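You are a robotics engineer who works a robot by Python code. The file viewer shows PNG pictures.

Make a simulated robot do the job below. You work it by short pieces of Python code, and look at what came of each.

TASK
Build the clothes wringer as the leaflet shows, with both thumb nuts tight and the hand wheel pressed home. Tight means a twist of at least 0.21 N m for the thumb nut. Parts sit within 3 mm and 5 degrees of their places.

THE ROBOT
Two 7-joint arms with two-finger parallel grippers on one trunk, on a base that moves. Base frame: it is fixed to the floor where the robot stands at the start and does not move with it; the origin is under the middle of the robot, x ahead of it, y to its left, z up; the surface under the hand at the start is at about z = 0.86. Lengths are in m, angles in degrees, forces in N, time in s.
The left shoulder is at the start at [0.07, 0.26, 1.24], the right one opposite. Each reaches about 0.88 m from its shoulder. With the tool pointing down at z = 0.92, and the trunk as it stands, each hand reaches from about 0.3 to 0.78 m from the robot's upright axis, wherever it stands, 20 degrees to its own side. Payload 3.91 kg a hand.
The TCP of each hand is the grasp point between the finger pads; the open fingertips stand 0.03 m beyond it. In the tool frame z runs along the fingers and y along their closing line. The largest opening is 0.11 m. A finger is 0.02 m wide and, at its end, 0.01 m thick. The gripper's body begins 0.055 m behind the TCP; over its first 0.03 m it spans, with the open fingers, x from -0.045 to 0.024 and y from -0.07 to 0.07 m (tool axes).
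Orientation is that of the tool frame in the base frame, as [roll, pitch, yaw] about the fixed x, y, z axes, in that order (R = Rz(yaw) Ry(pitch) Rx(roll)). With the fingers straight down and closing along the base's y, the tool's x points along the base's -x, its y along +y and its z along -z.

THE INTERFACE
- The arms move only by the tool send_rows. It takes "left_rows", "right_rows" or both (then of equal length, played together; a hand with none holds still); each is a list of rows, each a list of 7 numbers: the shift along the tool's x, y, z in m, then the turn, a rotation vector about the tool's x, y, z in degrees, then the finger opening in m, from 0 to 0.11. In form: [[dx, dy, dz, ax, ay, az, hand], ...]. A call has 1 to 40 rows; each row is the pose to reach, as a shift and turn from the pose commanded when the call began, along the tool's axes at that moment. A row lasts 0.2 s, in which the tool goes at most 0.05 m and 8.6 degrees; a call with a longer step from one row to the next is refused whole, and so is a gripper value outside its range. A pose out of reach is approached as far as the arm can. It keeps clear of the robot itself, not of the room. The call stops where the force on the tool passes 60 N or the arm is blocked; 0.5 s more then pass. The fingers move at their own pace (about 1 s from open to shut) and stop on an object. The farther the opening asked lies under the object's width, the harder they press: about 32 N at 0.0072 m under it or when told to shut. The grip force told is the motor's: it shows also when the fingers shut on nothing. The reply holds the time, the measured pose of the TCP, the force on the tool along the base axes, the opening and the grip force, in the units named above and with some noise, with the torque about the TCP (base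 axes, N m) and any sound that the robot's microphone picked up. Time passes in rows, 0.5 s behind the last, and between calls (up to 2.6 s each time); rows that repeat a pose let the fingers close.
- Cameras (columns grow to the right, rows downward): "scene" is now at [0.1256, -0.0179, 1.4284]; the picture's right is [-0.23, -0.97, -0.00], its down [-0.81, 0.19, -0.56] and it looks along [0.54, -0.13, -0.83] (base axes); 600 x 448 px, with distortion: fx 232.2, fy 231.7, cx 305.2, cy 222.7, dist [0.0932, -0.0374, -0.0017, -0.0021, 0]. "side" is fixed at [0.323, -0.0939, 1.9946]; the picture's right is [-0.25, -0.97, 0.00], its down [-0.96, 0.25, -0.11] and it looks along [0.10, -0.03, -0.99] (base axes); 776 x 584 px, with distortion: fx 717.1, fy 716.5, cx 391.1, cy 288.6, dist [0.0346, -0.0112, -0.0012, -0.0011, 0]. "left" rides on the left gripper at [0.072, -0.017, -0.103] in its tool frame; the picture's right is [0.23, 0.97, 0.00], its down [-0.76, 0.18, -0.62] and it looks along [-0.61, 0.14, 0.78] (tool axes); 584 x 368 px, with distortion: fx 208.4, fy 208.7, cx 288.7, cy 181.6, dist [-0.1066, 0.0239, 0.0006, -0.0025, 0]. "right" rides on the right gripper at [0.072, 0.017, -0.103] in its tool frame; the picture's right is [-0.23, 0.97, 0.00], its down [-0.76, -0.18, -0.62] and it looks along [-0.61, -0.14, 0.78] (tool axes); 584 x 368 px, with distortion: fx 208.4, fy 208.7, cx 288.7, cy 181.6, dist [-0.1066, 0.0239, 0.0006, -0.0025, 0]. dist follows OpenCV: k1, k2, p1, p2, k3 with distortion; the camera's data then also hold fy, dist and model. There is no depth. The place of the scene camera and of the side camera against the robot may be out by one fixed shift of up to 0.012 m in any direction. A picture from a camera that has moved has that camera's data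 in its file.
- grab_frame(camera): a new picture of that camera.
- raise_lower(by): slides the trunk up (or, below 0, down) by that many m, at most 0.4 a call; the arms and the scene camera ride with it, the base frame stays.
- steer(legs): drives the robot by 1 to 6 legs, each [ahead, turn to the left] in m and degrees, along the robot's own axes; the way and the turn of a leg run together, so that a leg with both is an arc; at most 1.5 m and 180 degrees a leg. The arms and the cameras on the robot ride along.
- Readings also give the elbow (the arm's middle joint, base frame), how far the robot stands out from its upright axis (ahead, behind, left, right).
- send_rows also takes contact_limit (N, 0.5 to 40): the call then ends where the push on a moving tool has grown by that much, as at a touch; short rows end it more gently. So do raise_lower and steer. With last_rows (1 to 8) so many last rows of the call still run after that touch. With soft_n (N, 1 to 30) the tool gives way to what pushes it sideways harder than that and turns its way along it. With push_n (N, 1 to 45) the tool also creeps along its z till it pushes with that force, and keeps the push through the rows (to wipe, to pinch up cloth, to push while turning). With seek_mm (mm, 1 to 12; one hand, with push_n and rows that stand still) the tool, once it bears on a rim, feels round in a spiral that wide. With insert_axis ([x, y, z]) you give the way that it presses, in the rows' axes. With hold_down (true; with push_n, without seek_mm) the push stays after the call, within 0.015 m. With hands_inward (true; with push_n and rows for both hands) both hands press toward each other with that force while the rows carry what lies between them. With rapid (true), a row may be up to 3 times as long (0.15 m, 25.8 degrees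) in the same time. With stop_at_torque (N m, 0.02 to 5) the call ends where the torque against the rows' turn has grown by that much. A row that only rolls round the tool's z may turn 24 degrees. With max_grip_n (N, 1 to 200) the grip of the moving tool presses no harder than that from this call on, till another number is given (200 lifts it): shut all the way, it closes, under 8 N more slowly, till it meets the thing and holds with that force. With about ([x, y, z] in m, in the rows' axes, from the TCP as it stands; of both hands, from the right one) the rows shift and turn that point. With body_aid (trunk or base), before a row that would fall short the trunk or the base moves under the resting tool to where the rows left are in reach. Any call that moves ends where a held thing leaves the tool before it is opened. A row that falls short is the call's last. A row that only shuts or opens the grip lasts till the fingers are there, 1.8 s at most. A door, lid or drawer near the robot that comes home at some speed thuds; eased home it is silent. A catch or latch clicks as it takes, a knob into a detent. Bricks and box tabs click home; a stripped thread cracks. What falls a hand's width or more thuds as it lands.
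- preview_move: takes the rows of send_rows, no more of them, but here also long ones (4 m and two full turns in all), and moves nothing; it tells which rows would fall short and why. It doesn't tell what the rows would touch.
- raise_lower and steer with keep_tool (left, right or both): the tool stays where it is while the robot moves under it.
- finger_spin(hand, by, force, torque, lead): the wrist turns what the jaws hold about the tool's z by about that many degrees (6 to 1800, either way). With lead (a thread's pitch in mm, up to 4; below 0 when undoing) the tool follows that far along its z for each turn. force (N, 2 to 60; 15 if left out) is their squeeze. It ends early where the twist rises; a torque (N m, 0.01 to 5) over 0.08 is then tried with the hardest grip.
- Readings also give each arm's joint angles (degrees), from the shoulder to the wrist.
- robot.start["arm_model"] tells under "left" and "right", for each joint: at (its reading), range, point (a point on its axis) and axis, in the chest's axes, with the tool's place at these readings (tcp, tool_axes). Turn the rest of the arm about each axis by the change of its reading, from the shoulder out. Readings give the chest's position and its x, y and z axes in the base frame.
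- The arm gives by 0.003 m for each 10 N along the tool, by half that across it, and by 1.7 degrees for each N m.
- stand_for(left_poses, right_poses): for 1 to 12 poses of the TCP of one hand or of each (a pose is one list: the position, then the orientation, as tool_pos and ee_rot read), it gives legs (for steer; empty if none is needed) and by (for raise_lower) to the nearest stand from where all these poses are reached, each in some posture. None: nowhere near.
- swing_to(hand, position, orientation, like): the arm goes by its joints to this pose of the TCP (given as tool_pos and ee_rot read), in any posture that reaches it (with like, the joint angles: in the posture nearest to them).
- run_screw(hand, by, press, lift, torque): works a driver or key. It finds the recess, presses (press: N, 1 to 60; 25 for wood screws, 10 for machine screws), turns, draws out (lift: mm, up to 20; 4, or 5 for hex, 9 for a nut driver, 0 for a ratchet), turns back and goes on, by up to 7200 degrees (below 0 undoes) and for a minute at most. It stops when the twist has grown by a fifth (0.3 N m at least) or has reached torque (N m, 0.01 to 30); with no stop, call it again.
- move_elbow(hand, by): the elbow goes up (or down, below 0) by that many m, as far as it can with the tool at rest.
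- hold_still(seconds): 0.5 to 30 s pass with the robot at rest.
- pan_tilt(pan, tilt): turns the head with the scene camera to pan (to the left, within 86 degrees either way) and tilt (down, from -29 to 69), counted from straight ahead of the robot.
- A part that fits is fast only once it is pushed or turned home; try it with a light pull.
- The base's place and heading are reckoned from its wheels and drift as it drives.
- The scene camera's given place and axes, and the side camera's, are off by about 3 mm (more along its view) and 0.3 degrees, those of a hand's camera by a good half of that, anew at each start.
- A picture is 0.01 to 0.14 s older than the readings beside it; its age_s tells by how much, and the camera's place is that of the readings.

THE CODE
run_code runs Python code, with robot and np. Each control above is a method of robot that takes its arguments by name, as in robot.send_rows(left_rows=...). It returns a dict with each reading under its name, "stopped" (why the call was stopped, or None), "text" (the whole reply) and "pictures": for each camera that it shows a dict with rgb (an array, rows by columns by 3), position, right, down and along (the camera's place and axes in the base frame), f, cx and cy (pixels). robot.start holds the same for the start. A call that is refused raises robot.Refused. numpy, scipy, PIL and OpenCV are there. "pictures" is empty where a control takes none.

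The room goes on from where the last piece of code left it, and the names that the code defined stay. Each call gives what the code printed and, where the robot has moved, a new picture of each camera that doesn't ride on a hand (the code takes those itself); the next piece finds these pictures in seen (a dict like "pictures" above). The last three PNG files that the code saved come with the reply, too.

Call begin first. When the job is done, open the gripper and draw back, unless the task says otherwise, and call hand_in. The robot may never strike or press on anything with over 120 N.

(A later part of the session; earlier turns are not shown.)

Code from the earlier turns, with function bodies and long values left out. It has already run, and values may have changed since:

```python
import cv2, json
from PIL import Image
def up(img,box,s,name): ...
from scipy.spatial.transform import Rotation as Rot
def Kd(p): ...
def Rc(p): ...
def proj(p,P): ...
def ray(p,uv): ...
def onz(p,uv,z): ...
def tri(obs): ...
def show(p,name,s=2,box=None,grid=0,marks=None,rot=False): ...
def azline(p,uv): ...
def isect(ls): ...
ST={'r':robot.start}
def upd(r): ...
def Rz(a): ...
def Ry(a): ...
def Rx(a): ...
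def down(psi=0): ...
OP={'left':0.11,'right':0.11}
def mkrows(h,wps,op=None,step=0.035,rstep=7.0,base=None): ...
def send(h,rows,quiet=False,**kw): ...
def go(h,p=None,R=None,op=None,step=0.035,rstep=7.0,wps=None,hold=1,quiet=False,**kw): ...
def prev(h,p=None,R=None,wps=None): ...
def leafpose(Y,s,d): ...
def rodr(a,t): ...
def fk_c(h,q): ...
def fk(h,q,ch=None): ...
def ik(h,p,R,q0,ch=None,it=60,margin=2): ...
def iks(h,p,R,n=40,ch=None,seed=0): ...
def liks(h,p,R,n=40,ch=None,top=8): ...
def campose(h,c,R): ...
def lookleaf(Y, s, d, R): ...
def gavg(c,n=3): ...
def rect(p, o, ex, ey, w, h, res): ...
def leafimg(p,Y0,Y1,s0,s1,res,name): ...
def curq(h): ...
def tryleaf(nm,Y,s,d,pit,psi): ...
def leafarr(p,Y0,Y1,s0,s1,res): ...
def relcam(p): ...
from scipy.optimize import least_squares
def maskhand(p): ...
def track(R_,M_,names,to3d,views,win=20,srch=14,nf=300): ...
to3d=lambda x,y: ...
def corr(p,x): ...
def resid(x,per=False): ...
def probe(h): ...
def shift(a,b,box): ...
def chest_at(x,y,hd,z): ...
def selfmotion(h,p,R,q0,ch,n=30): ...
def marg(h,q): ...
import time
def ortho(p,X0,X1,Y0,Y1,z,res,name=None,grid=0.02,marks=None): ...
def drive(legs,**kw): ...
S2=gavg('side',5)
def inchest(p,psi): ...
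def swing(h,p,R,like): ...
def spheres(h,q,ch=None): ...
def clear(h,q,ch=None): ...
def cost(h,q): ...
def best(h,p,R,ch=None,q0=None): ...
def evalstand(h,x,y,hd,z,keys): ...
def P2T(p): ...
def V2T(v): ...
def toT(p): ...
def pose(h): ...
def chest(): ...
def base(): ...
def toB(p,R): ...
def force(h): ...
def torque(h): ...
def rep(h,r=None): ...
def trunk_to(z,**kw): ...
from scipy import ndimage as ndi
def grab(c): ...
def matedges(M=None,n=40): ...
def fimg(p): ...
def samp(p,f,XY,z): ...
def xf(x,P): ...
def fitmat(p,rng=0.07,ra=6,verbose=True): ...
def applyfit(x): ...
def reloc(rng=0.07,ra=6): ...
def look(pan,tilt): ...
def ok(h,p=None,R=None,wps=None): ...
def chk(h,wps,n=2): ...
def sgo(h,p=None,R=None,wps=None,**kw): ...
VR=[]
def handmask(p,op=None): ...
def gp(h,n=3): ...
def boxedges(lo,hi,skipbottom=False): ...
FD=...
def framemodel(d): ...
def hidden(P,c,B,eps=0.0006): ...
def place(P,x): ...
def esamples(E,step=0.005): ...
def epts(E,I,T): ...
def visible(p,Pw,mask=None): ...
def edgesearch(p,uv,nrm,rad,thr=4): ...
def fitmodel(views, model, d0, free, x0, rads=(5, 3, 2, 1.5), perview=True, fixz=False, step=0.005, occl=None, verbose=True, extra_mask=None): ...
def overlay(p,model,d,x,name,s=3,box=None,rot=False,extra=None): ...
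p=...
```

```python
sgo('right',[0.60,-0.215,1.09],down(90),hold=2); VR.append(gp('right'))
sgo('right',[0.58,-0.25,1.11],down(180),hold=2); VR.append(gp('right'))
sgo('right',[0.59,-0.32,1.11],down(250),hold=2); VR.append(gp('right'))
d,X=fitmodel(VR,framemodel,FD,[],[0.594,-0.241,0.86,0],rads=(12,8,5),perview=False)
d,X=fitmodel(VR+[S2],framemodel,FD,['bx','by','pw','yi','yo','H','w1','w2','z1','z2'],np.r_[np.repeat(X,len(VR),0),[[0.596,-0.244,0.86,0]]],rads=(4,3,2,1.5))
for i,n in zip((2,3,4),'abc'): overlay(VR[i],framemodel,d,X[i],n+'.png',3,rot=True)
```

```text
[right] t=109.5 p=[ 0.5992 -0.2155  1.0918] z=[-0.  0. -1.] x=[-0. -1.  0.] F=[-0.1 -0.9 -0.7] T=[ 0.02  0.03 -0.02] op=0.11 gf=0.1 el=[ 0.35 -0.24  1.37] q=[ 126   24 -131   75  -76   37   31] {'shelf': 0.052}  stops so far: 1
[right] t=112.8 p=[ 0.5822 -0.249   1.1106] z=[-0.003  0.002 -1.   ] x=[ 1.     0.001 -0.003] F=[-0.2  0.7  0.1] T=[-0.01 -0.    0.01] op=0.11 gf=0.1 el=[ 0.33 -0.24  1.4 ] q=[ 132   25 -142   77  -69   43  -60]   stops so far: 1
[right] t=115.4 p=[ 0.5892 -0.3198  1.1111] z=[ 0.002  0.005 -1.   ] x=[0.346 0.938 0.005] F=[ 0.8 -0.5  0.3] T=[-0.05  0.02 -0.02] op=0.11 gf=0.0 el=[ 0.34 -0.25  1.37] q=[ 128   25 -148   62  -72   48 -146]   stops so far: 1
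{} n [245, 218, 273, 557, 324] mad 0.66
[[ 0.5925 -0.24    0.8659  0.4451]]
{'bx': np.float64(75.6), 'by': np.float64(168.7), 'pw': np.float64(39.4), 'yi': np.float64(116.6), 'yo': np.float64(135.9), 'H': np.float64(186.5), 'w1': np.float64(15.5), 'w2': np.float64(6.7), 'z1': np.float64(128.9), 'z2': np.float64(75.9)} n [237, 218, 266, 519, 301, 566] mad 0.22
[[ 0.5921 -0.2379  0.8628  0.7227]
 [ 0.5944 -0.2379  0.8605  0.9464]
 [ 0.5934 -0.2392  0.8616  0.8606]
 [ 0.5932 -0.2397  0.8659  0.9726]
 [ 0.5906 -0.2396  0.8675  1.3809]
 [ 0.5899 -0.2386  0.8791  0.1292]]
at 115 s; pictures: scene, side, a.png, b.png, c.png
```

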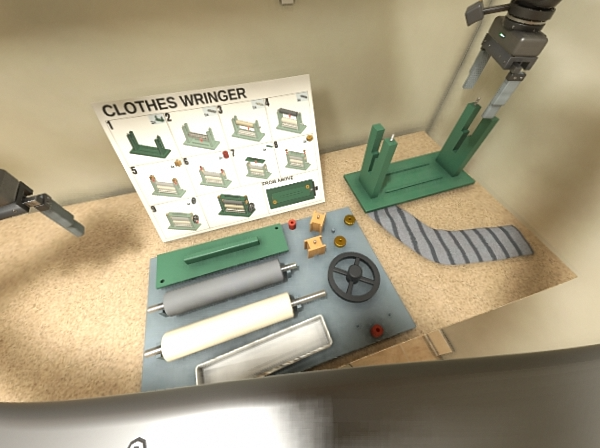

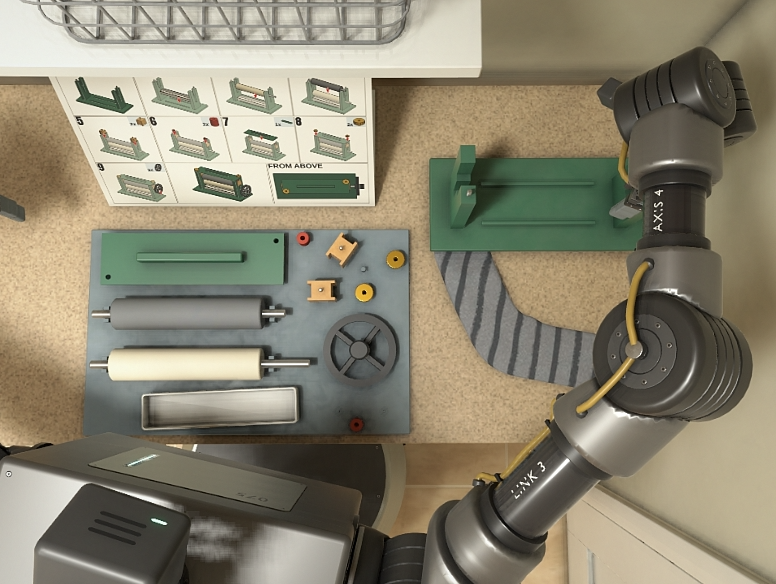

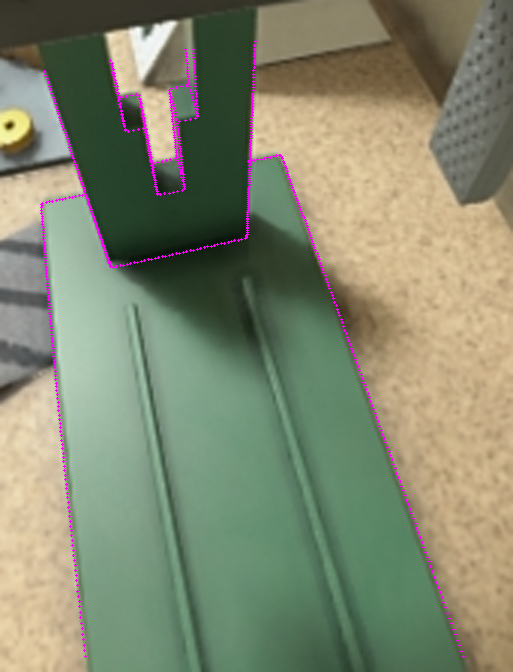

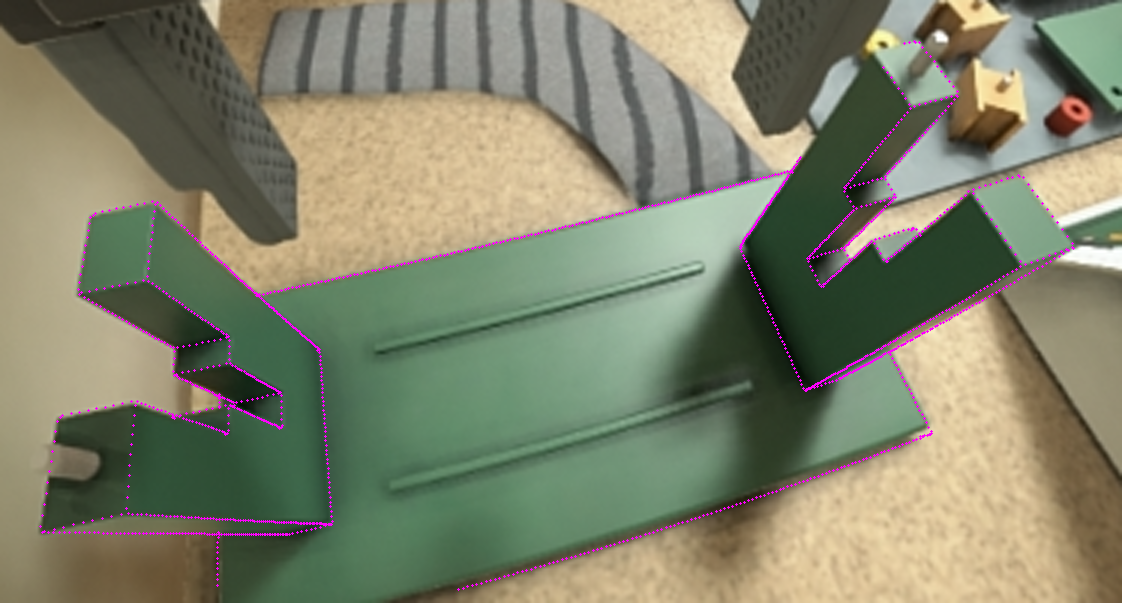

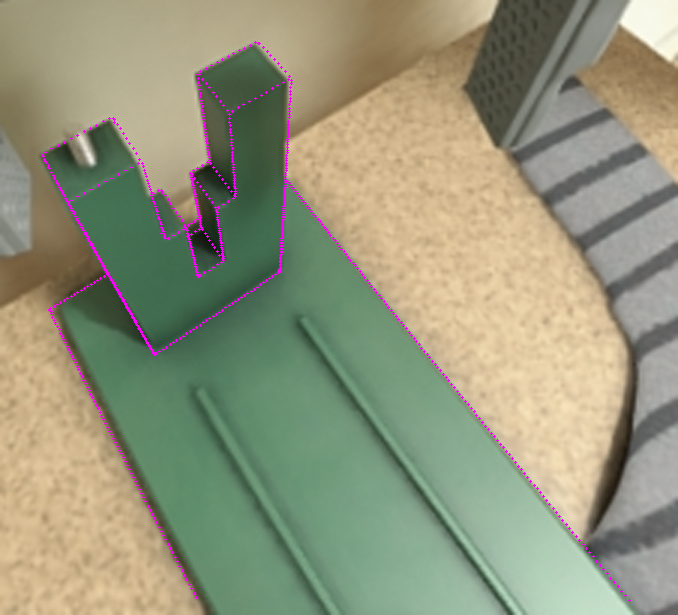

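```python
FX=np.array([0.593,-0.239,0.862,0.9])
sgo('right',[0.592,-0.25,1.10],down(170))
sgo('right',[0.592,-0.22,1.06],down(91))
pl=place([0,0.127,0.178],FX); print(pl)
sgo('right',wps=[([pl[0],-0.2,pl[2]],down(91)),([pl[0],pl[1]-0.04,pl[2]],None)],hold=2)
p=gp('right'); d2,X2=fitmodel([p],framemodel,d,[],FX,rads=(6,4,2)); overlay(p,framemodel,d,X2[0],'a.png',3,box=(120,0,470,230),rot=True);
```

```text
[right] t=118.5 p=[ 0.5917 -0.2503  1.0996] z=[-0.003 -0.005 -1.   ] x=[ 0.985 -0.172 -0.002] F=[-0.5 -0.  -0.5] T=[ 0.    0.   -0.01] op=0.11 gf=0.0 el=[ 0.34 -0.25  1.37] q=[ 127   26 -134   72  -77   38  -55]   stops so far: 1
[right] t=121.2 p=[ 0.5918 -0.219   1.0587] z=[ 0.002 -0.002 -1.   ] x=[ 0.015 -1.     0.002] F=[ 0.6 -0.9  0. ] T=[-0.02  0.   -0.02] op=0.11 gf=0.0 el=[ 0.35 -0.26  1.35] q=[ 122   28 -126   79  -76   31   32]   stops so far: 1
[ 0.591 -0.112  1.04 ]
[right] t=122.5 p=[ 0.5903 -0.1549  1.0405] z=[-0.002 -0.004 -1.   ] x=[ 0.019 -1.     0.003] F=[ 0.3 -0.8 -0.4] T=[ 0.02 -0.01  0.02] op=0.11 gf=0.0 el=[ 0.37 -0.25  1.35] q=[ 120   25 -122   87  -73   28   44]   stops so far: 1
{} n [237] mad 0.18
[[ 0.5937 -0.2385  0.863   0.8376]]
at 122 s; pictures: scene, side, a.png
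```

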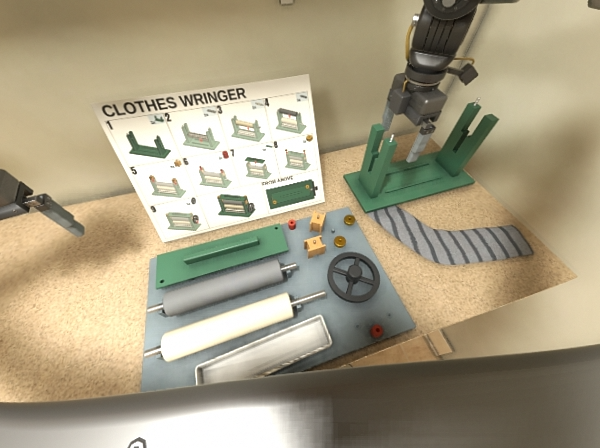

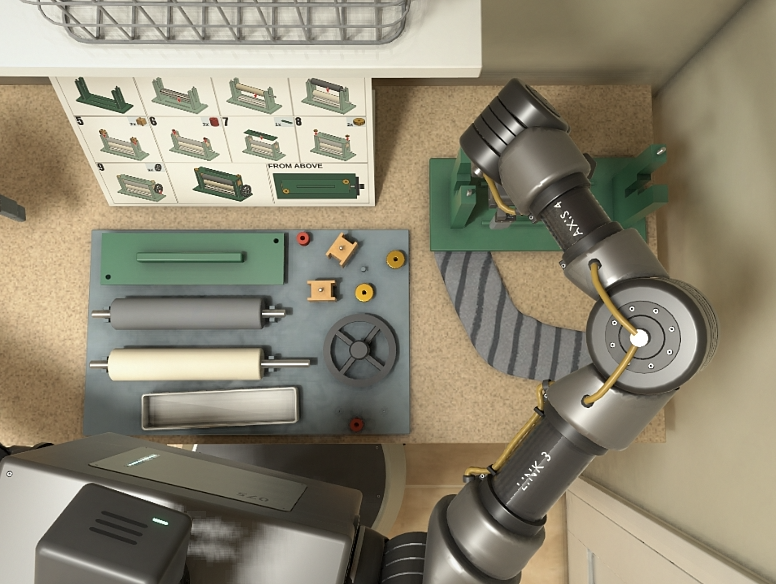

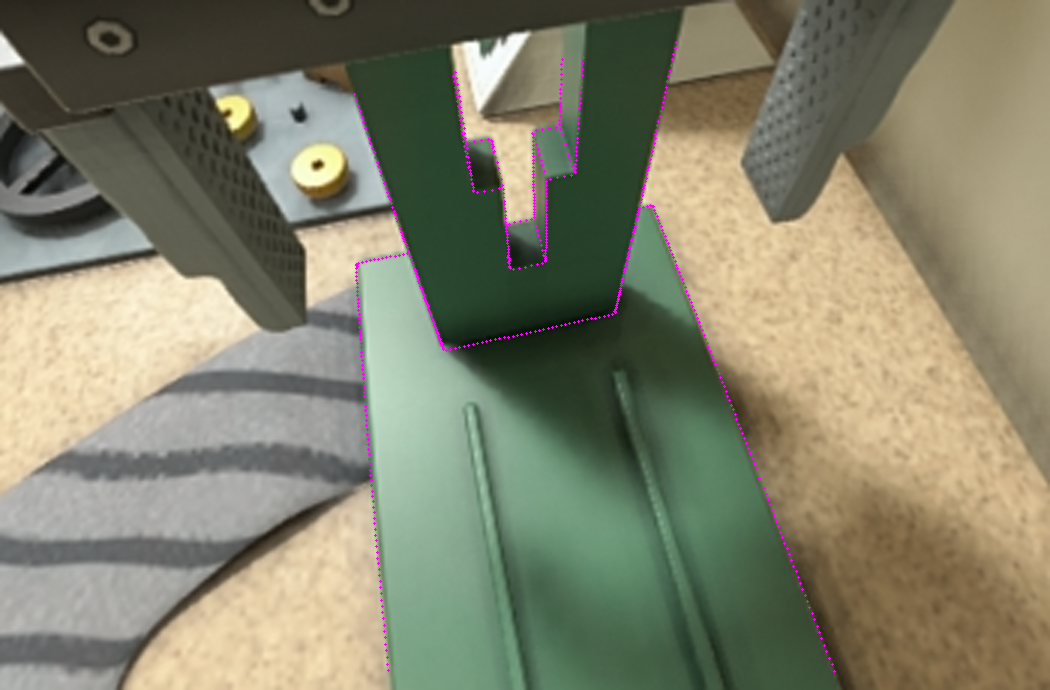

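```python
def rel(h,dv,op=None,n=1,hold=1,rot=None,quiet=False,**kw):
    # relative move in table axes, from the commanded pose
    p,R=pose(h); o=OP[h] if op is None else op; v=R.T@np.array(dv,float); rv=np.zeros(3) if rot is None else R.T@np.array(rot,float)
    rows=[[float(a) for a in list(v*i/n)+list(rv*i/n)+[o]] for i in range(1,n+1)]
    return send(h,rows+[rows[-1]]*hold,quiet,**kw)
def grip(h,op,**kw): return send(h,[[0,0,0,0,0,0,op]]*3,**kw)
pl=place([0,0.126,0.175],X2[0])
sgo('right',pl,down(90.9),step=0.015)
grip('right',0.0)
G0=gp('right')
for i in range(4):
    rel('right',[0,0,0.002],hold=3)
    if abs(force('right')[2])>20: break
G1=gp('right'); S3=gavg('side',3)
show(np.hstack([G0['rgb'][:230,120:470],G1['rgb'][:230,120:470]]),'a.png',2,rot=True)
```

```text
[right] t=123.6 p=[ 0.5916 -0.111   1.0384] z=[-0.     0.003 -1.   ] x=[ 0.019 -1.    -0.003] F=[-0.1  0.2  0.1] T=[ 0.    0.02 -0.02] op=0.11 gf=0.1 el=[ 0.38 -0.23  1.34] q=[ 119   22 -119   89  -73   27   50] {'shelf': 0.058}  stops so far: 1
[right] t=124.7 p=[ 0.592  -0.1111  1.0384] z=[-0.004  0.003 -1.   ] x=[ 0.017 -1.    -0.003] F=[-0.3  1.8  0.7] T=[0.03 0.02 0.02] op=0.0803 gf=32.0 el=[ 0.38 -0.23  1.34] q=[ 119   22 -119   88  -73   27   50] {'shelf': 0.059}  stops so far: 1
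[right] t=125.6 p=[ 0.5921 -0.1111  1.0384] z=[-0.004  0.003 -1.   ] x=[ 0.017 -1.    -0.003] F=[ 0.2  4.2 -3.5] T=[-0.01 -0.02  0.02] op=0.0803 gf=32.4 el=[ 0.38 -0.23  1.34] q=[ 119   22 -119   88  -73   27   50] {'shelf': 0.058}  stops so far: 1
[right] t=126.5 p=[ 0.5921 -0.1111  1.0385] z=[-0.002  0.007 -1.   ] x=[ 0.019 -1.    -0.007] F=[-0.3  3.8 -6.4] T=[ 0.02 -0.01 -0.01] op=0.0802 gf=31.4 el=[ 0.38 -0.23  1.34] q=[ 119   22 -119   88  -73   27   50] {'shelf': 0.058}  stops so far: 1
[right] t=127.4 p=[ 0.5921 -0.1112  1.0388] z=[-0.005  0.007 -1.   ] x=[ 0.017 -1.    -0.007] F=[ -1.2   3.1 -12.9] T=[ 0.1   0.12 -0.02] op=0.0802 gf=32.0 el=[ 0.38 -0.23  1.34] q=[ 119   22 -119   88  -73   28   50] {'shelf': 0.058}  stops so far: 1
[right] t=128.3 p=[ 0.5926 -0.1111  1.039 ] z=[-0.005  0.007 -1.   ] x=[ 0.017 -1.    -0.007] F=[ -0.6   3.4 -15.7] T=[ 0.06  0.13 -0.01] op=0.0802 gf=31.8 el=[ 0.38 -0.23  1.34] q=[ 119   22 -119   88  -73   28   50] {'shelf': 0.058}  stops so far: 1
at 128 s; pictures: scene, side, a.png
```

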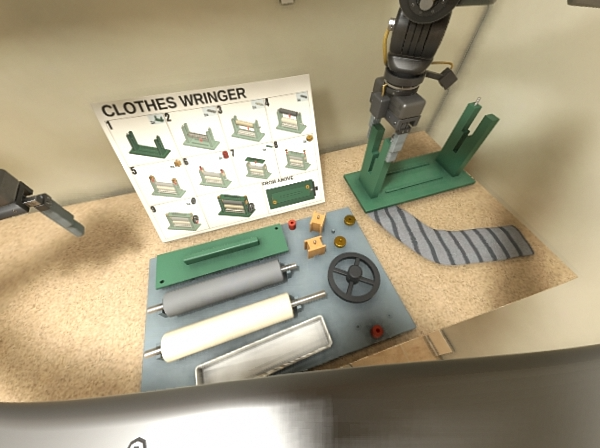

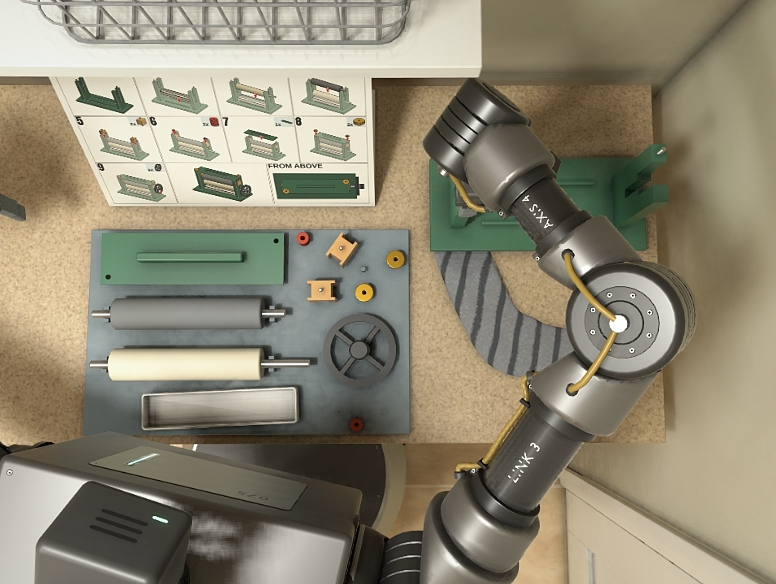

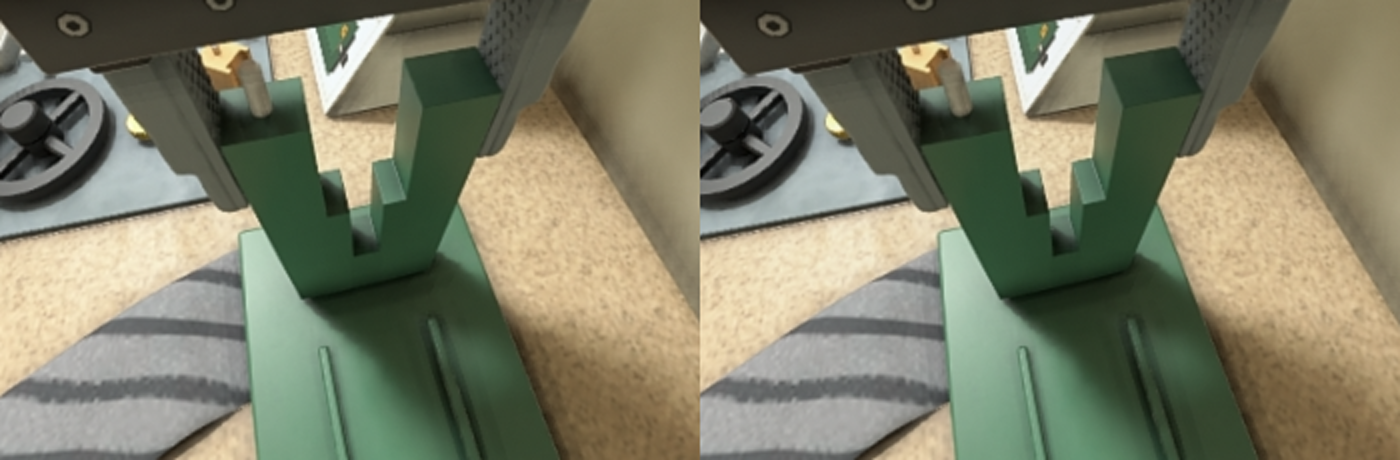

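```python
for i in range(4):
    rel('right',[0,0,0.002],hold=3)
    if abs(force('right')[2])>25: break
G2=gp('right'); S4=gavg('side',3)
print('table vs cam',shift(G0,G2,(185,10,215,60)),'base vs cam',shift(G0,G2,(240,10,330,70)))
print('side right post',shift(S2,S4,(630,135,675,215)))
```

```text
[right] t=129.2 p=[ 0.5927 -0.1112  1.0391] z=[-0.005  0.005 -1.   ] x=[ 0.015 -1.    -0.005] F=[ -1.    2.7 -20.2] T=[ 0.06  0.11 -0.05] op=0.0802 gf=31.6 el=[ 0.38 -0.23  1.34] q=[ 119   22 -119   88  -74   28   50] {'shelf': 0.058}  stops so far: 1
[right] t=130.1 p=[ 0.5918 -0.1122  1.0403] z=[-0.     0.009 -1.   ] x=[ 0.012 -1.    -0.009] F=[ -4.1   1.1 -24.3] T=[ 0.18 -0.08 -0.05] op=0.0802 gf=31.9 el=[ 0.38 -0.23  1.34] q=[ 119   22 -119   89  -73   27   51] {'shelf': 0.055}  stops so far: 1
[right] t=131.0 p=[ 0.592  -0.1122  1.0404] z=[-0.002  0.007 -1.   ] x=[ 0.01  -1.    -0.007] F=[ -3.5   0.9 -30.9] T=[ 0.16 -0.1  -0.1 ] op=0.0801 gf=32.0 el=[ 0.38 -0.23  1.34] q=[ 119   22 -119   89  -74   27   51] {'shelf': 0.055}  stops so far: 1
table vs cam [-0.7094  0.8714] base vs cam [-1.1812 -0.1279]
side right post [0.619  0.7253]
at 131 s; pictures: scene, side
```

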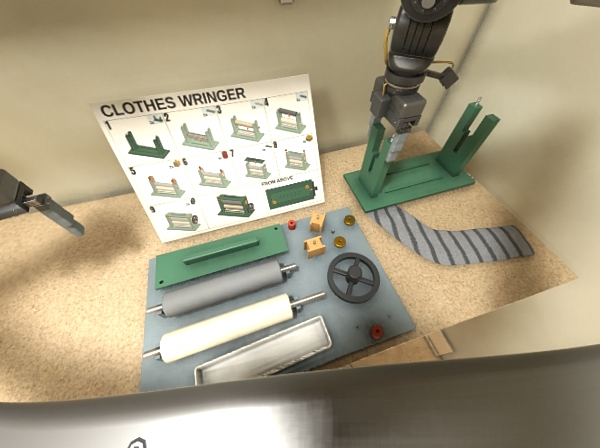

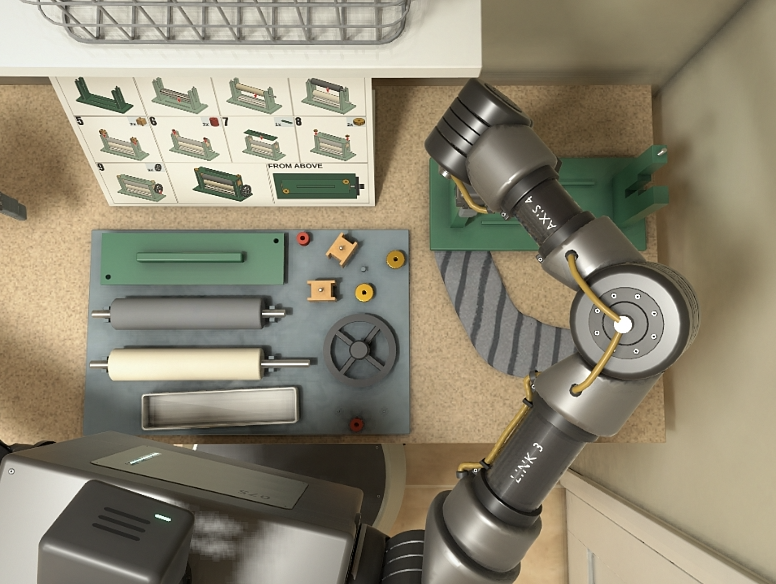

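```python
S4=gavg('side',5)
for nm,b in {'rpost':(630,135,675,215),'front-left':(422,225,470,262),'front-right':(625,232,660,260),'mat corner':(380,220,420,275),'sock':(440,262,520,300),'back edge':(560,150,630,166)}.items():
    try: print(nm,shift(S2,S3,b),shift(S2,S4,b))
    except Exception as e: print(nm,'fail')
show(np.vstack([S2['rgb'][135:270,420:680],S4['rgb'][135:270,420:680]]),'a.png',4)
```

```text
rpost [ 0.133  -0.1868] [0.6325 0.7436]
front-left [ 0.0205 -0.1797] [ 0.0182 -0.5751]
front-right [ 0.6226 -6.1962] [ 0.4227 -6.4399]
mat corner [-0.0064 -0.0786] [ 0.0141 -0.0665]
sock [-0.0356  0.0849] [0.0168 0.5359]
back edge [21.8137 -2.7704] [-1.8875 -2.9006]
at 131 s; pictures: a.png
```

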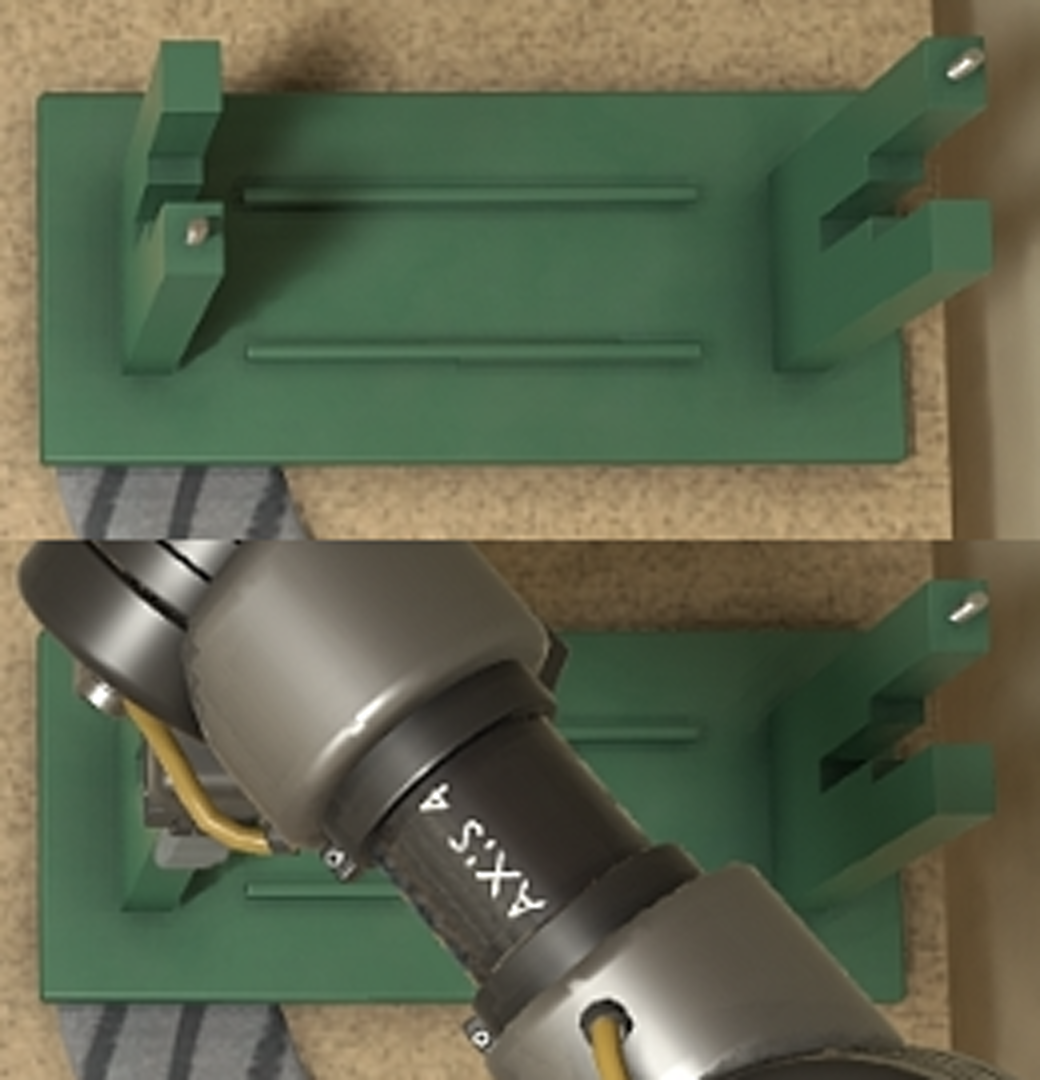

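```python
for i in range(4):
    rel('right',[0,0,0.002],hold=3)
    if abs(force('right')[2])>40: break
S5=gavg('side',3)
for nm,b in {'rpost':(630,135,675,215),'front-left':(422,225,470,262),'mat corner':(380,220,420,275)}.items(): print(nm,shift(S2,S5,b))
n=i+1
rel('right',[0,0,-0.002*(n+7)],n=6,hold=3)
```

```text
[right] t=131.9 p=[ 0.5929 -0.1124  1.0418] z=[-0.002  0.003 -1.   ] x=[ 0.008 -1.    -0.003] F=[ -6.7   2.4 -30. ] T=[ 0.07 -0.11 -0.19] op=0.0801 gf=31.9 el=[ 0.38 -0.23  1.34] q=[ 119   22 -119   89  -74   27   51] {'shelf': 0.054}  stops so far: 1
[right] t=132.8 p=[ 0.5913 -0.1117  1.0441] z=[-0.002  0.003 -1.   ] x=[ 0.008 -1.    -0.003] F=[ -2.8   1.  -30. ] T=[ 0.03 -0.11 -0.17] op=0.0801 gf=31.7 el=[ 0.38 -0.23  1.35] q=[ 119   22 -119   89  -74   28   51] {'shelf': 0.052}  stops so far: 1
[right] t=133.7 p=[ 0.5922 -0.1134  1.0458] z=[-0.002  0.003 -1.   ] x=[ 0.008 -1.    -0.003] F=[ -5.5   0.5 -30.9] T=[ 0.08 -0.05 -0.2 ] op=0.0801 gf=31.6 el=[ 0.38 -0.23  1.35] q=[ 121   22 -121   89  -72   29   51] {'shelf': 0.051}  stops so far: 1
[right] t=134.6 p=[ 0.5925 -0.1131  1.048 ] z=[-0.002  0.003 -1.   ] x=[ 0.008 -1.    -0.003] F=[ -6.3   1.1 -30.8] T=[ 0.04 -0.12 -0.18] op=0.0801 gf=31.6 el=[ 0.38 -0.23  1.35] q=[ 121   22 -121   89  -72   29   51] {'shelf': 0.05}  stops so far: 1
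rpost [0.5675 0.6275]
front-left [-0.0105 -0.5799]
mat corner [-0.0019 -0.0602]
[right] t=136.5 p=[ 0.5917 -0.1109  1.0445] z=[-0.005 -0.    -1.   ] x=[ 0.01 -1.    0.  ] F=[ 0.5 -2.1 13.9] T=[-0.14  0.58 -0.14] op=0.0801 gf=31.6 el=[ 0.38 -0.22  1.35] q=[ 120   21 -121   88  -72   29   50] {'shelf': 0.051}  stops so far: 1
at 137 s; pictures: scene, side
```

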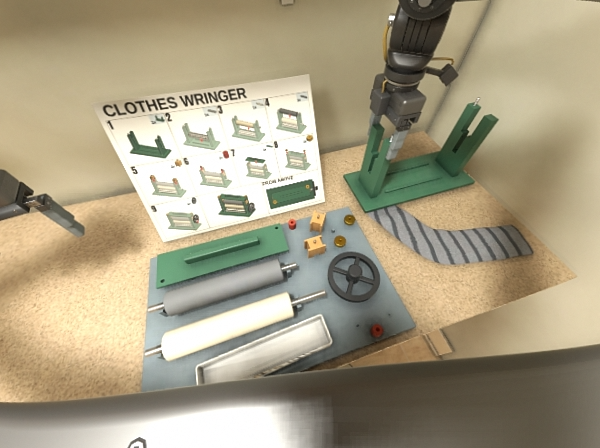

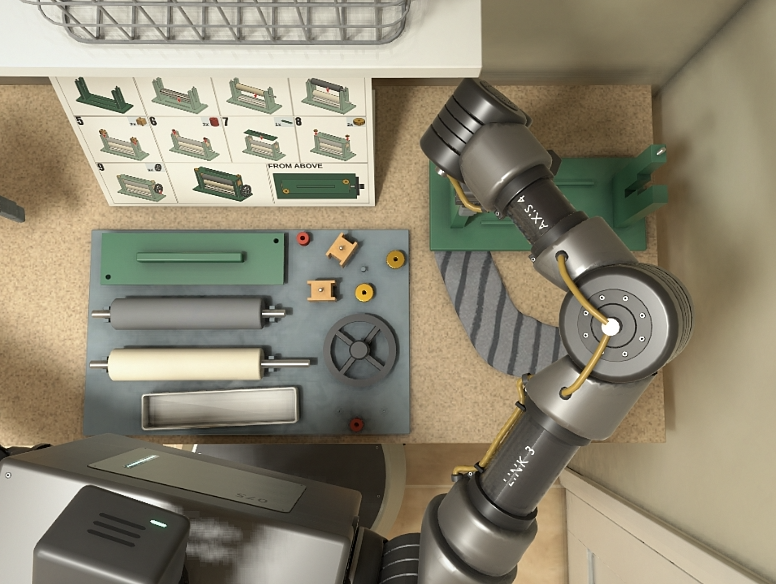

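```python
rel('right',[0,0,0.005],hold=2)
grip('right',0.11)
sgo('right',[0.592,-0.20,1.06],down(90))
sgo('right',[0.50,-0.18,1.06],down(90))
sgo('right',[0.46,-0.06,1.06],down(90))
S6=gavg('side',5)
for nm,b in {'rpost':(630,135,675,215),'lpost':(452,138,482,210),'front-left':(422,225,470,262),'front-right':(625,232,660,260),'mat corner':(380,220,420,275),'back left':(422,150,450,166),'back right':(560,150,630,166)}.items():
    try: print(nm,shift(S2,S6,b))
    except Exception as e: print(nm,'fail')
show(np.vstack([S2['rgb'][135:270,420:680],S6['rgb'][135:270,420:680]]),'a.png',4)
```

```text
[right] t=137.2 p=[ 0.592  -0.1109  1.0446] z=[-0.009 -0.    -1.   ] x=[ 0.01 -1.    0.  ] F=[ 0.6 -0.6  2.9] T=[-0.14  0.44 -0.2 ] op=0.0801 gf=31.4 el=[ 0.38 -0.22  1.35] q=[ 120   21 -121   88  -73   29   50] {'shelf': 0.052}  stops so far: 1
[right] t=138.4 p=[ 0.5918 -0.1116  1.0433] z=[ 0.003  0.007 -1.   ] x=[ 0.019 -1.    -0.007] F=[-0.4 -0.1  0.2] T=[-0.03 -0.01  0.05] op=0.1099 gf=0.2 el=[ 0.38 -0.22  1.35] q=[ 120   22 -120   89  -72   28   50] {'shelf': 0.054}  stops so far: 1
[right] t=139.6 p=[ 0.5921 -0.1999  1.0589] z=[-0. -0. -1.] x=[ 0.001 -1.     0.   ] F=[ 0.2  0.1 -0.2] T=[0.01 0.01 0.  ] op=0.1099 gf=0.1 el=[ 0.35 -0.25  1.35] q=[ 123   27 -128   81  -74   32   37]   stops so far: 1
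[right] t=140.8 p=[ 0.5012 -0.1794  1.062 ] z=[ 0.002 -0.002 -1.   ] x=[ 0.001 -1.     0.002] F=[-0.3  0.  -0.3] T=[0.01 0.   0.03] op=0.1099 gf=0.0 el=[ 0.29 -0.3   1.37] q=[ 128   38 -122  108  -75   26   53]   stops so far: 1
[right] t=142.3 p=[ 0.4579 -0.0599  1.0599] z=[-0. -0. -1.] x=[ 0.001 -1.     0.   ] F=[ 0.   0.6 -0.6] T=[-0.02  0.01 -0.02] op=0.1099 gf=0.0 el=[ 0.33 -0.26  1.38] q=[ 128   29 -113  124  -69   25   80]   stops so far: 1
rpost [-0.0195 -0.1904]
lpost [-0.1576 -0.4857]
front-left [12.9698 -4.112 ]
front-right [0.6526 1.1451]
mat corner [ 0.4751 -0.5369]
back left [ 0.1062 -0.5691]
back right [0.0278 0.2888]
at 142 s; pictures: scene, side, a.png
```

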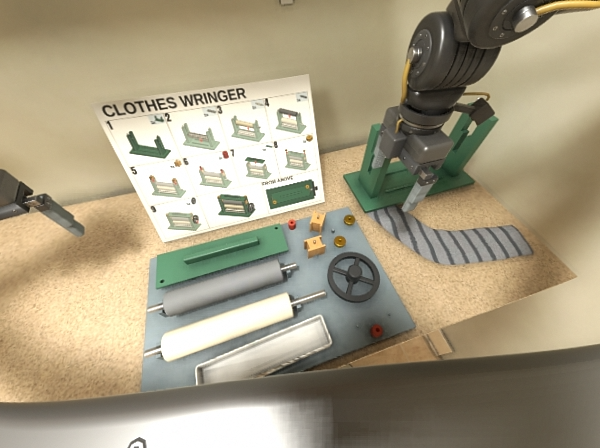

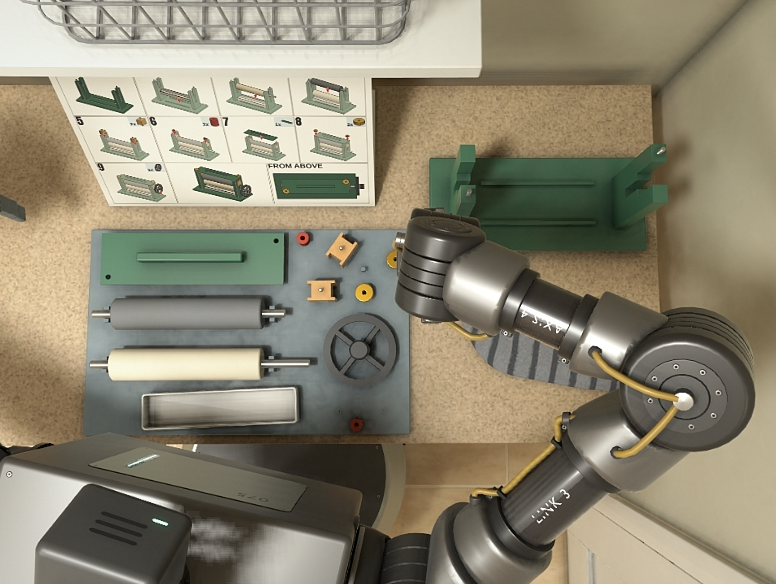

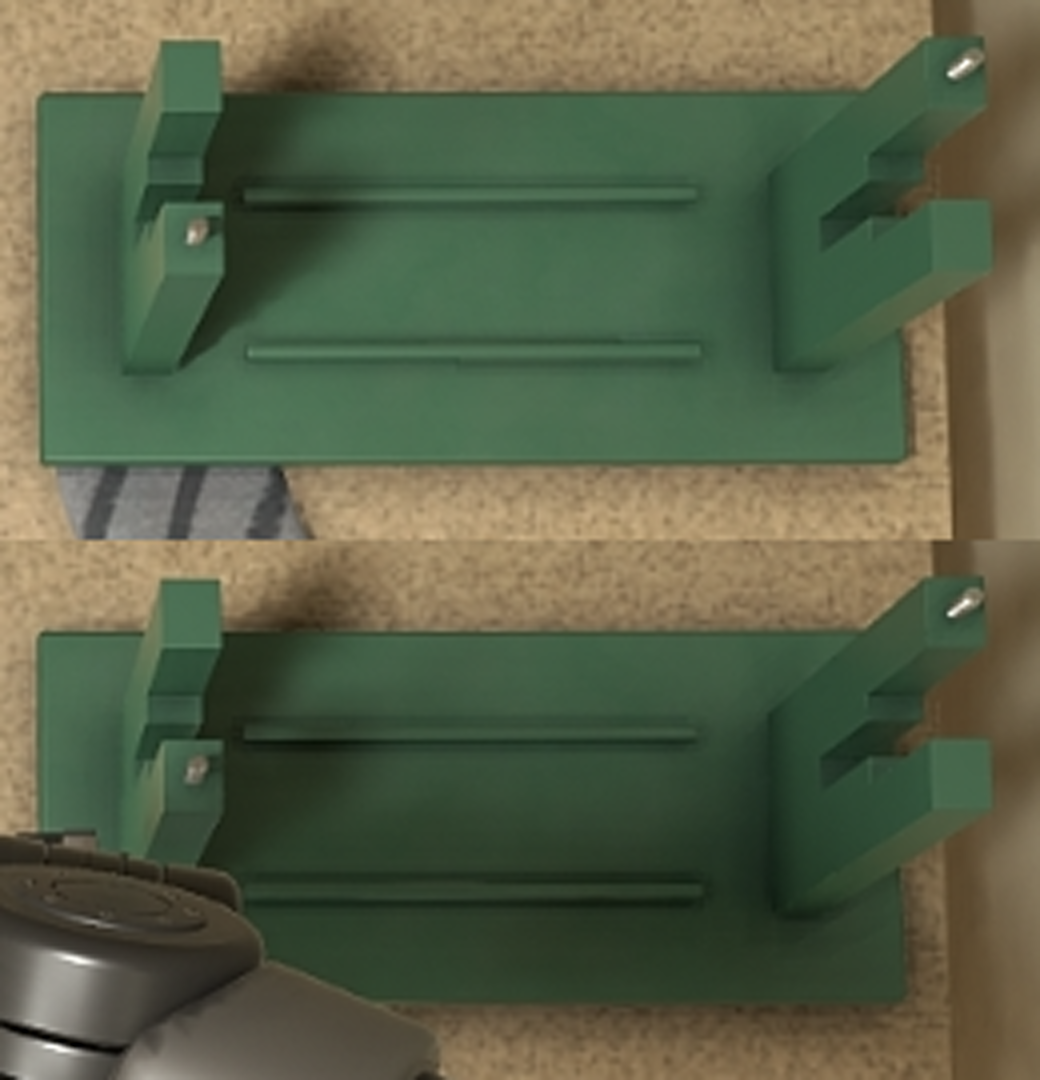

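```python
def Rx6(x): return Rz(x[3])@Rx(x[4])@Ry(x[5]) if len(x)>4 else Rz(x[3])
def place(P,x): return np.asarray(P)@Rx6(x).T+np.array(x[:3])
def pad6(x):
    x=np.atleast_2d(np.array(x,float)); return np.c_[x,np.zeros((len(x),6-x.shape[1]))]
def fitmodel(views,model,d0,free,x0,rads=(5,3,2,1.5),perview=True,sig=(0.02,0.02,0.002,5,0.3,0.3),step=0.004,occl=None,verbose=True,masks=None,thr=4,dsig=0.005,wt=1.0,prior=None):
    d=dict(d0); nv=len(views); X=pad6(x0)
    if perview and len(X)==1: X=np.repeat(X,nv,0)
    I,T=esamples(model(d)[0],step); X0=X.copy() if prior is None else pad6(prior); sig=np.array(sig,float)
    masks=[cv2.erode(handmask(p) if masks is None else np.minimum(handmask(p),masks[j]),np.ones((5,5),np.uint8)) for j,p in enumerate(views)]
    for rad in rads:
        E,B=model(d); P,Dv=epts(E,I,T); O=[]
        for j,p in enumerate(views):
            x=X[j if perview else 0]; c=Rx6(x).T@(p['position']-x[:3]); Pw=place(P,x)
            v,uv=visible(p,Pw,masks[j]); v&=~hidden(P,c,B+(occl or []))
            tg=proj(p,place(P+Dv/np.linalg.norm(Dv,axis=1,keepdims=True)*1e-3,x))-uv; L=np.linalg.norm(tg,axis=1); v&=L>0.15; tg/=np.maximum(L,1e-9)[:,None]; n=np.c_[-tg[:,1],tg[:,0]]
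            ii=np.where(v)[0]; off,good,st=edgesearch(p,uv[ii],n[ii],rad,thr); ii=ii[good]
            O.append((ii,uv[ii]+n[ii]*off[good][:,None],n[ii],wt*np.clip(st[good]/15,0.3,1)))
        fs=max(0.3,rad/5)
        def fun(z,raw=False):
            dd=dict(d); dd.update({k:z[i] for i,k in enumerate(free)}); XX=z[len(free):].reshape(-1,6); PP=epts(model(dd)[0],I,T)[0] if free else P; r=[]
            for j,p in enumerate(views):
                ii,uv,n,w=O[j]; r.append(w*np.sum((proj(p,place(PP[ii],XX[j if perview else 0]))-uv)*n,1))
            r=np.concatenate(r)
            if raw: return r
            r=np.sign(r)*np.sqrt(np.log1p((r/fs)**2))*0.35   # robust; edge points are correlated
            return np.r_[r,((XX-X0)/sig).ravel(),[(z[i]-d0[k])/dsig for i,k in enumerate(free)]]
        s=least_squares(fun,np.r_[[d[k] for k in free],X.ravel()],x_scale=np.r_[[1e-3]*len(free),[1e-3,1e-3,1e-3,0.3,.3,.3]*len(X)],max_nfev=25)
        d.update({k:float(s.x[i]) for i,k in enumerate(free)}); X=s.x[len(free):].reshape(-1,6)
    if verbose: print({k:round(d[k]*1000,1) for k in free},'n',[len(o[0]) for o in O],'mad',round(float(np.median(np.abs(fun(s.x,True)))),2)); print(X)
    return d,X
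def overlay(p,model,d,x,name,s=3,box=None,rot=False,extra=None,occl=None,base_im=None):
    E,B=model(d); I,T=esamples(E,0.002); P,_=epts(E,I,T); Pw=place(P,x); v,uv=visible(p,Pw,handmask(p)); v&=~hidden(P,Rx6(x).T@(p['position']-x[:3]),B+(occl or []))
    img=p['rgb']
    if box is None:
        lo=np.maximum(uv[v].min(0)-15,0);hi=np.minimum(uv[v].max(0)+15,img.shape[1::-1]); box=(*lo,*hi)
    x0,y0,x1,y1=[int(b) for b in box]; im=cv2.resize(np.ascontiguousarray(img[y0:y1,x0:x1]),None,fx=s,fy=s,interpolation=cv2.INTER_CUBIC) if base_im is None else base_im
    for u in uv[v]: cv2.circle(im,(int(round((u[0]-x0+.5)*s-.5)),int(round((u[1]-y0+.5)*s-.5))),1,(255,0,255),-1)
    if extra is not None:
        for u in proj(p,extra): cv2.drawMarker(im,(int(round((u[0]-x0+.5)*s-.5)),int(round((u[1]-y0+.5)*s-.5))),(0,255,255),cv2.MARKER_CROSS,11,1)
    if name: Image.fromarray(np.ascontiguousarray(im[::-1,::-1] if rot else im)).save(name)
    return im
t0=time.time()
d1={k:float(v) for k,v in d.items()}
d3,X3=fitmodel(VR+[G0],framemodel,d1,['bx','by','pw','yi','yo','H','w1','w2','z1','z2'],[0.593,-0.239,0.862,0.9],rads=(5,3,2,1.5),sig=(0.003,0.003,0.0015,1,0.3,0.3))
print(time.time()-t0)
d4,X4=fitmodel([S2],framemodel,d3,['bx','by','pw','yi','yo','H','w1','w2','z1','z2'],[0.596,-0.244,0.86,0],rads=(3,2,1.5),sig=(0.01,0.01,0.0005,1,0.1,0.1))
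overlay(VR[3],framemodel,d3,X3[3],'a.png',3,rot=True); overlay(G0,framemodel,d3,X3[5],'b.png',4,rot=True);
```

```text
{'bx': 75.2, 'by': 170.8, 'pw': 40.2, 'yi': 119.4, 'yo': 139.1, 'H': 186.5, 'w1': 15.9, 'w2': 6.8, 'z1': 126.6, 'z2': 72.1} n [302, 264, 339, 667, 330, 293] mad 0.15
[[ 0.5947 -0.239   0.8605  0.5795 -0.0943  0.3099]
 [ 0.5942 -0.2393  0.862   0.777  -0.1381  0.0775]
 [ 0.5935 -0.2393  0.8625  0.805  -0.0946  0.0089]
 [ 0.5908 -0.2385  0.8621  0.9176  0.3569  0.3679]
 [ 0.5887 -0.2393  0.8629  1.1142  0.0769  0.7706]
 [ 0.5934 -0.24    0.8625  0.9388 -0.0731  0.0295]]
7.572749376296997
{'bx': 76.1, 'by': 171.4, 'pw': 39.9, 'yi': 118.4, 'yo': 138.1, 'H': 191.3, 'w1': 15.7, 'w2': 6.7, 'z1': 132.3, 'z2': 74.9} n [722] mad 0.13
[[ 0.5935 -0.2424  0.86    0.1185 -0.0722  0.1288]]
at 142 s; pictures: a.png, b.png
```

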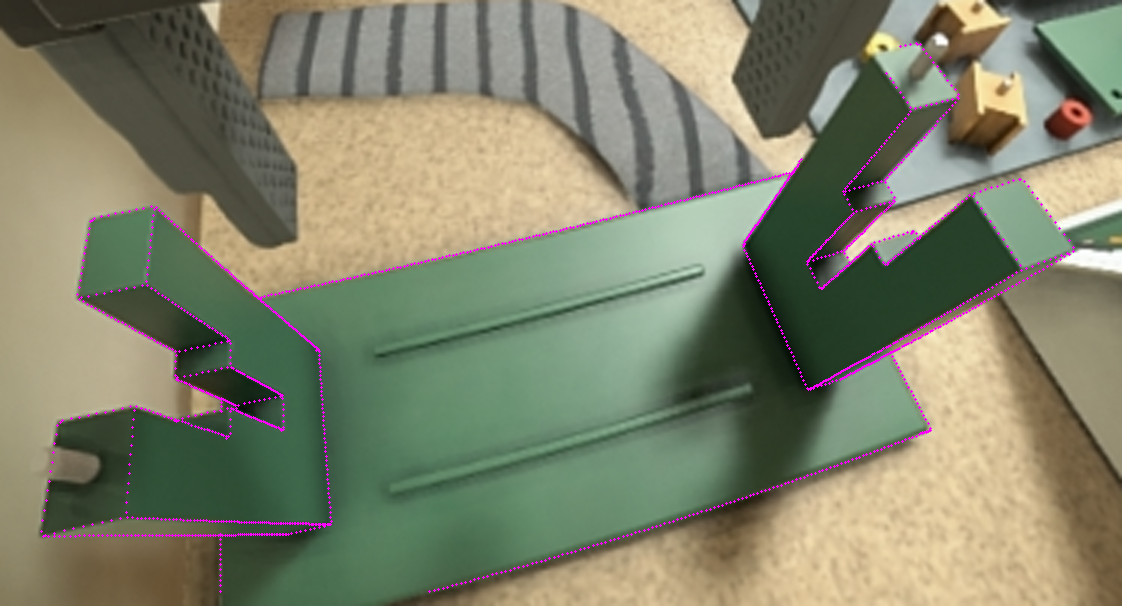

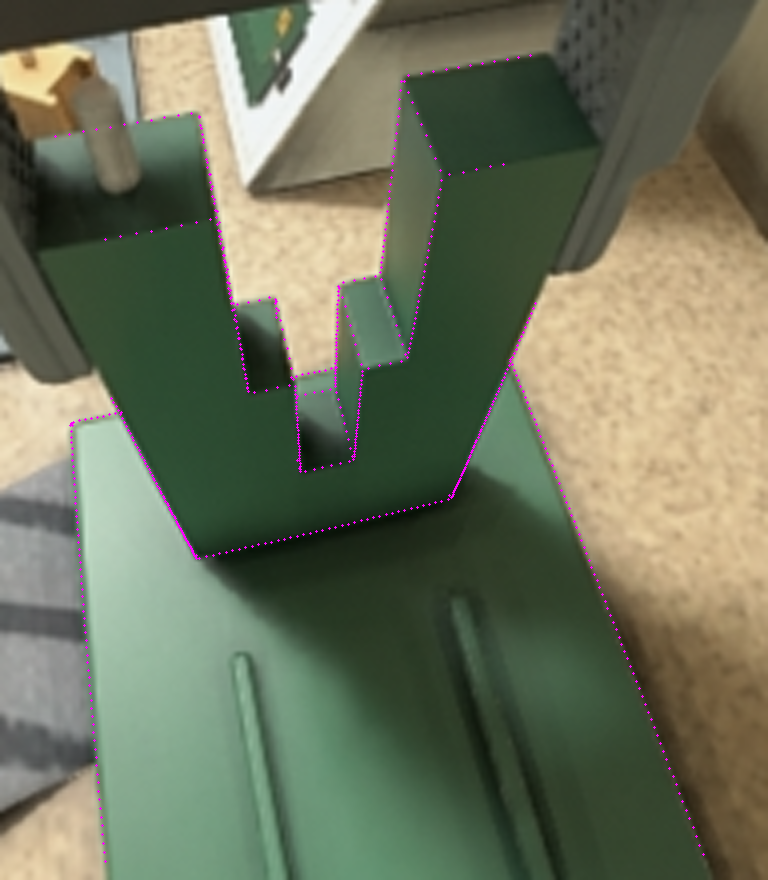

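```python
rc=[relcam(p) for p in VR+[G0]]
MT={'right':(np.mean([a for a,b in rc],0),Rot.from_matrix([b for a,b in rc]).mean().as_matrix())}
print(MT['right'],np.std([a for a,b in rc],0))
def toolview(p,h='right'):
    q=dict(p); t,R=MT[h]; q['position']=t.copy(); q['right'],q['down'],q['along']=R[:,0],R[:,1],R[:,2]; q['tcp']=(np.zeros(3),np.eye(3)); return q
sgo('right',[0.46,-0.16,1.06],down(70))
FO=[]
for o in (0.11,0.06,0.02):
    grip('right',o,quiet=True); upd(robot.hold_still(seconds=0.5)); FO.append(gp('right',4)); print(FO[-1]['op'])
grip('right',0.11,quiet=True)
ims=[]
for p in FO:
    q=toolview(p); o=p['op']/2; row=[]
    for sg in (1,-1):
        M=proj(q,[[sx*0.01,sg*o,0.03] for sx in(-1,1)]); c=M.mean(0).round()
        show(q,'t.png',7,(c[0]-25,c[1]-22,c[0]+25,c[1]+22),grid=10,marks=M); row.append(np.array(Image.open('t.png')))
    ims.append(np.vstack(row))
Image.fromarray(np.hstack(ims)).save('a.png')
```

```text
(array([ 0.0725,  0.0169, -0.1034]), array([[-0.2271, -0.7618, -0.6066],
       [ 0.9739, -0.1772, -0.1421],
       [ 0.0007, -0.6231,  0.7822]])) [0.0007 0.0005 0.0006]
[right] t=143.6 p=[ 0.4616 -0.1588  1.0587] z=[-0.004 -0.002 -1.   ] x=[-0.344 -0.939  0.003] F=[0.1 0.5 0.7] T=[-0.01  0.02  0.01] op=0.1099 gf=0.0 el=[ 0.28 -0.31  1.37] q=[ 130   40 -121  119  -73   25   82]   stops so far: 1
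0.1099
0.0596
0.0196
at 150 s; pictures: scene, side, t.png, a.png
```

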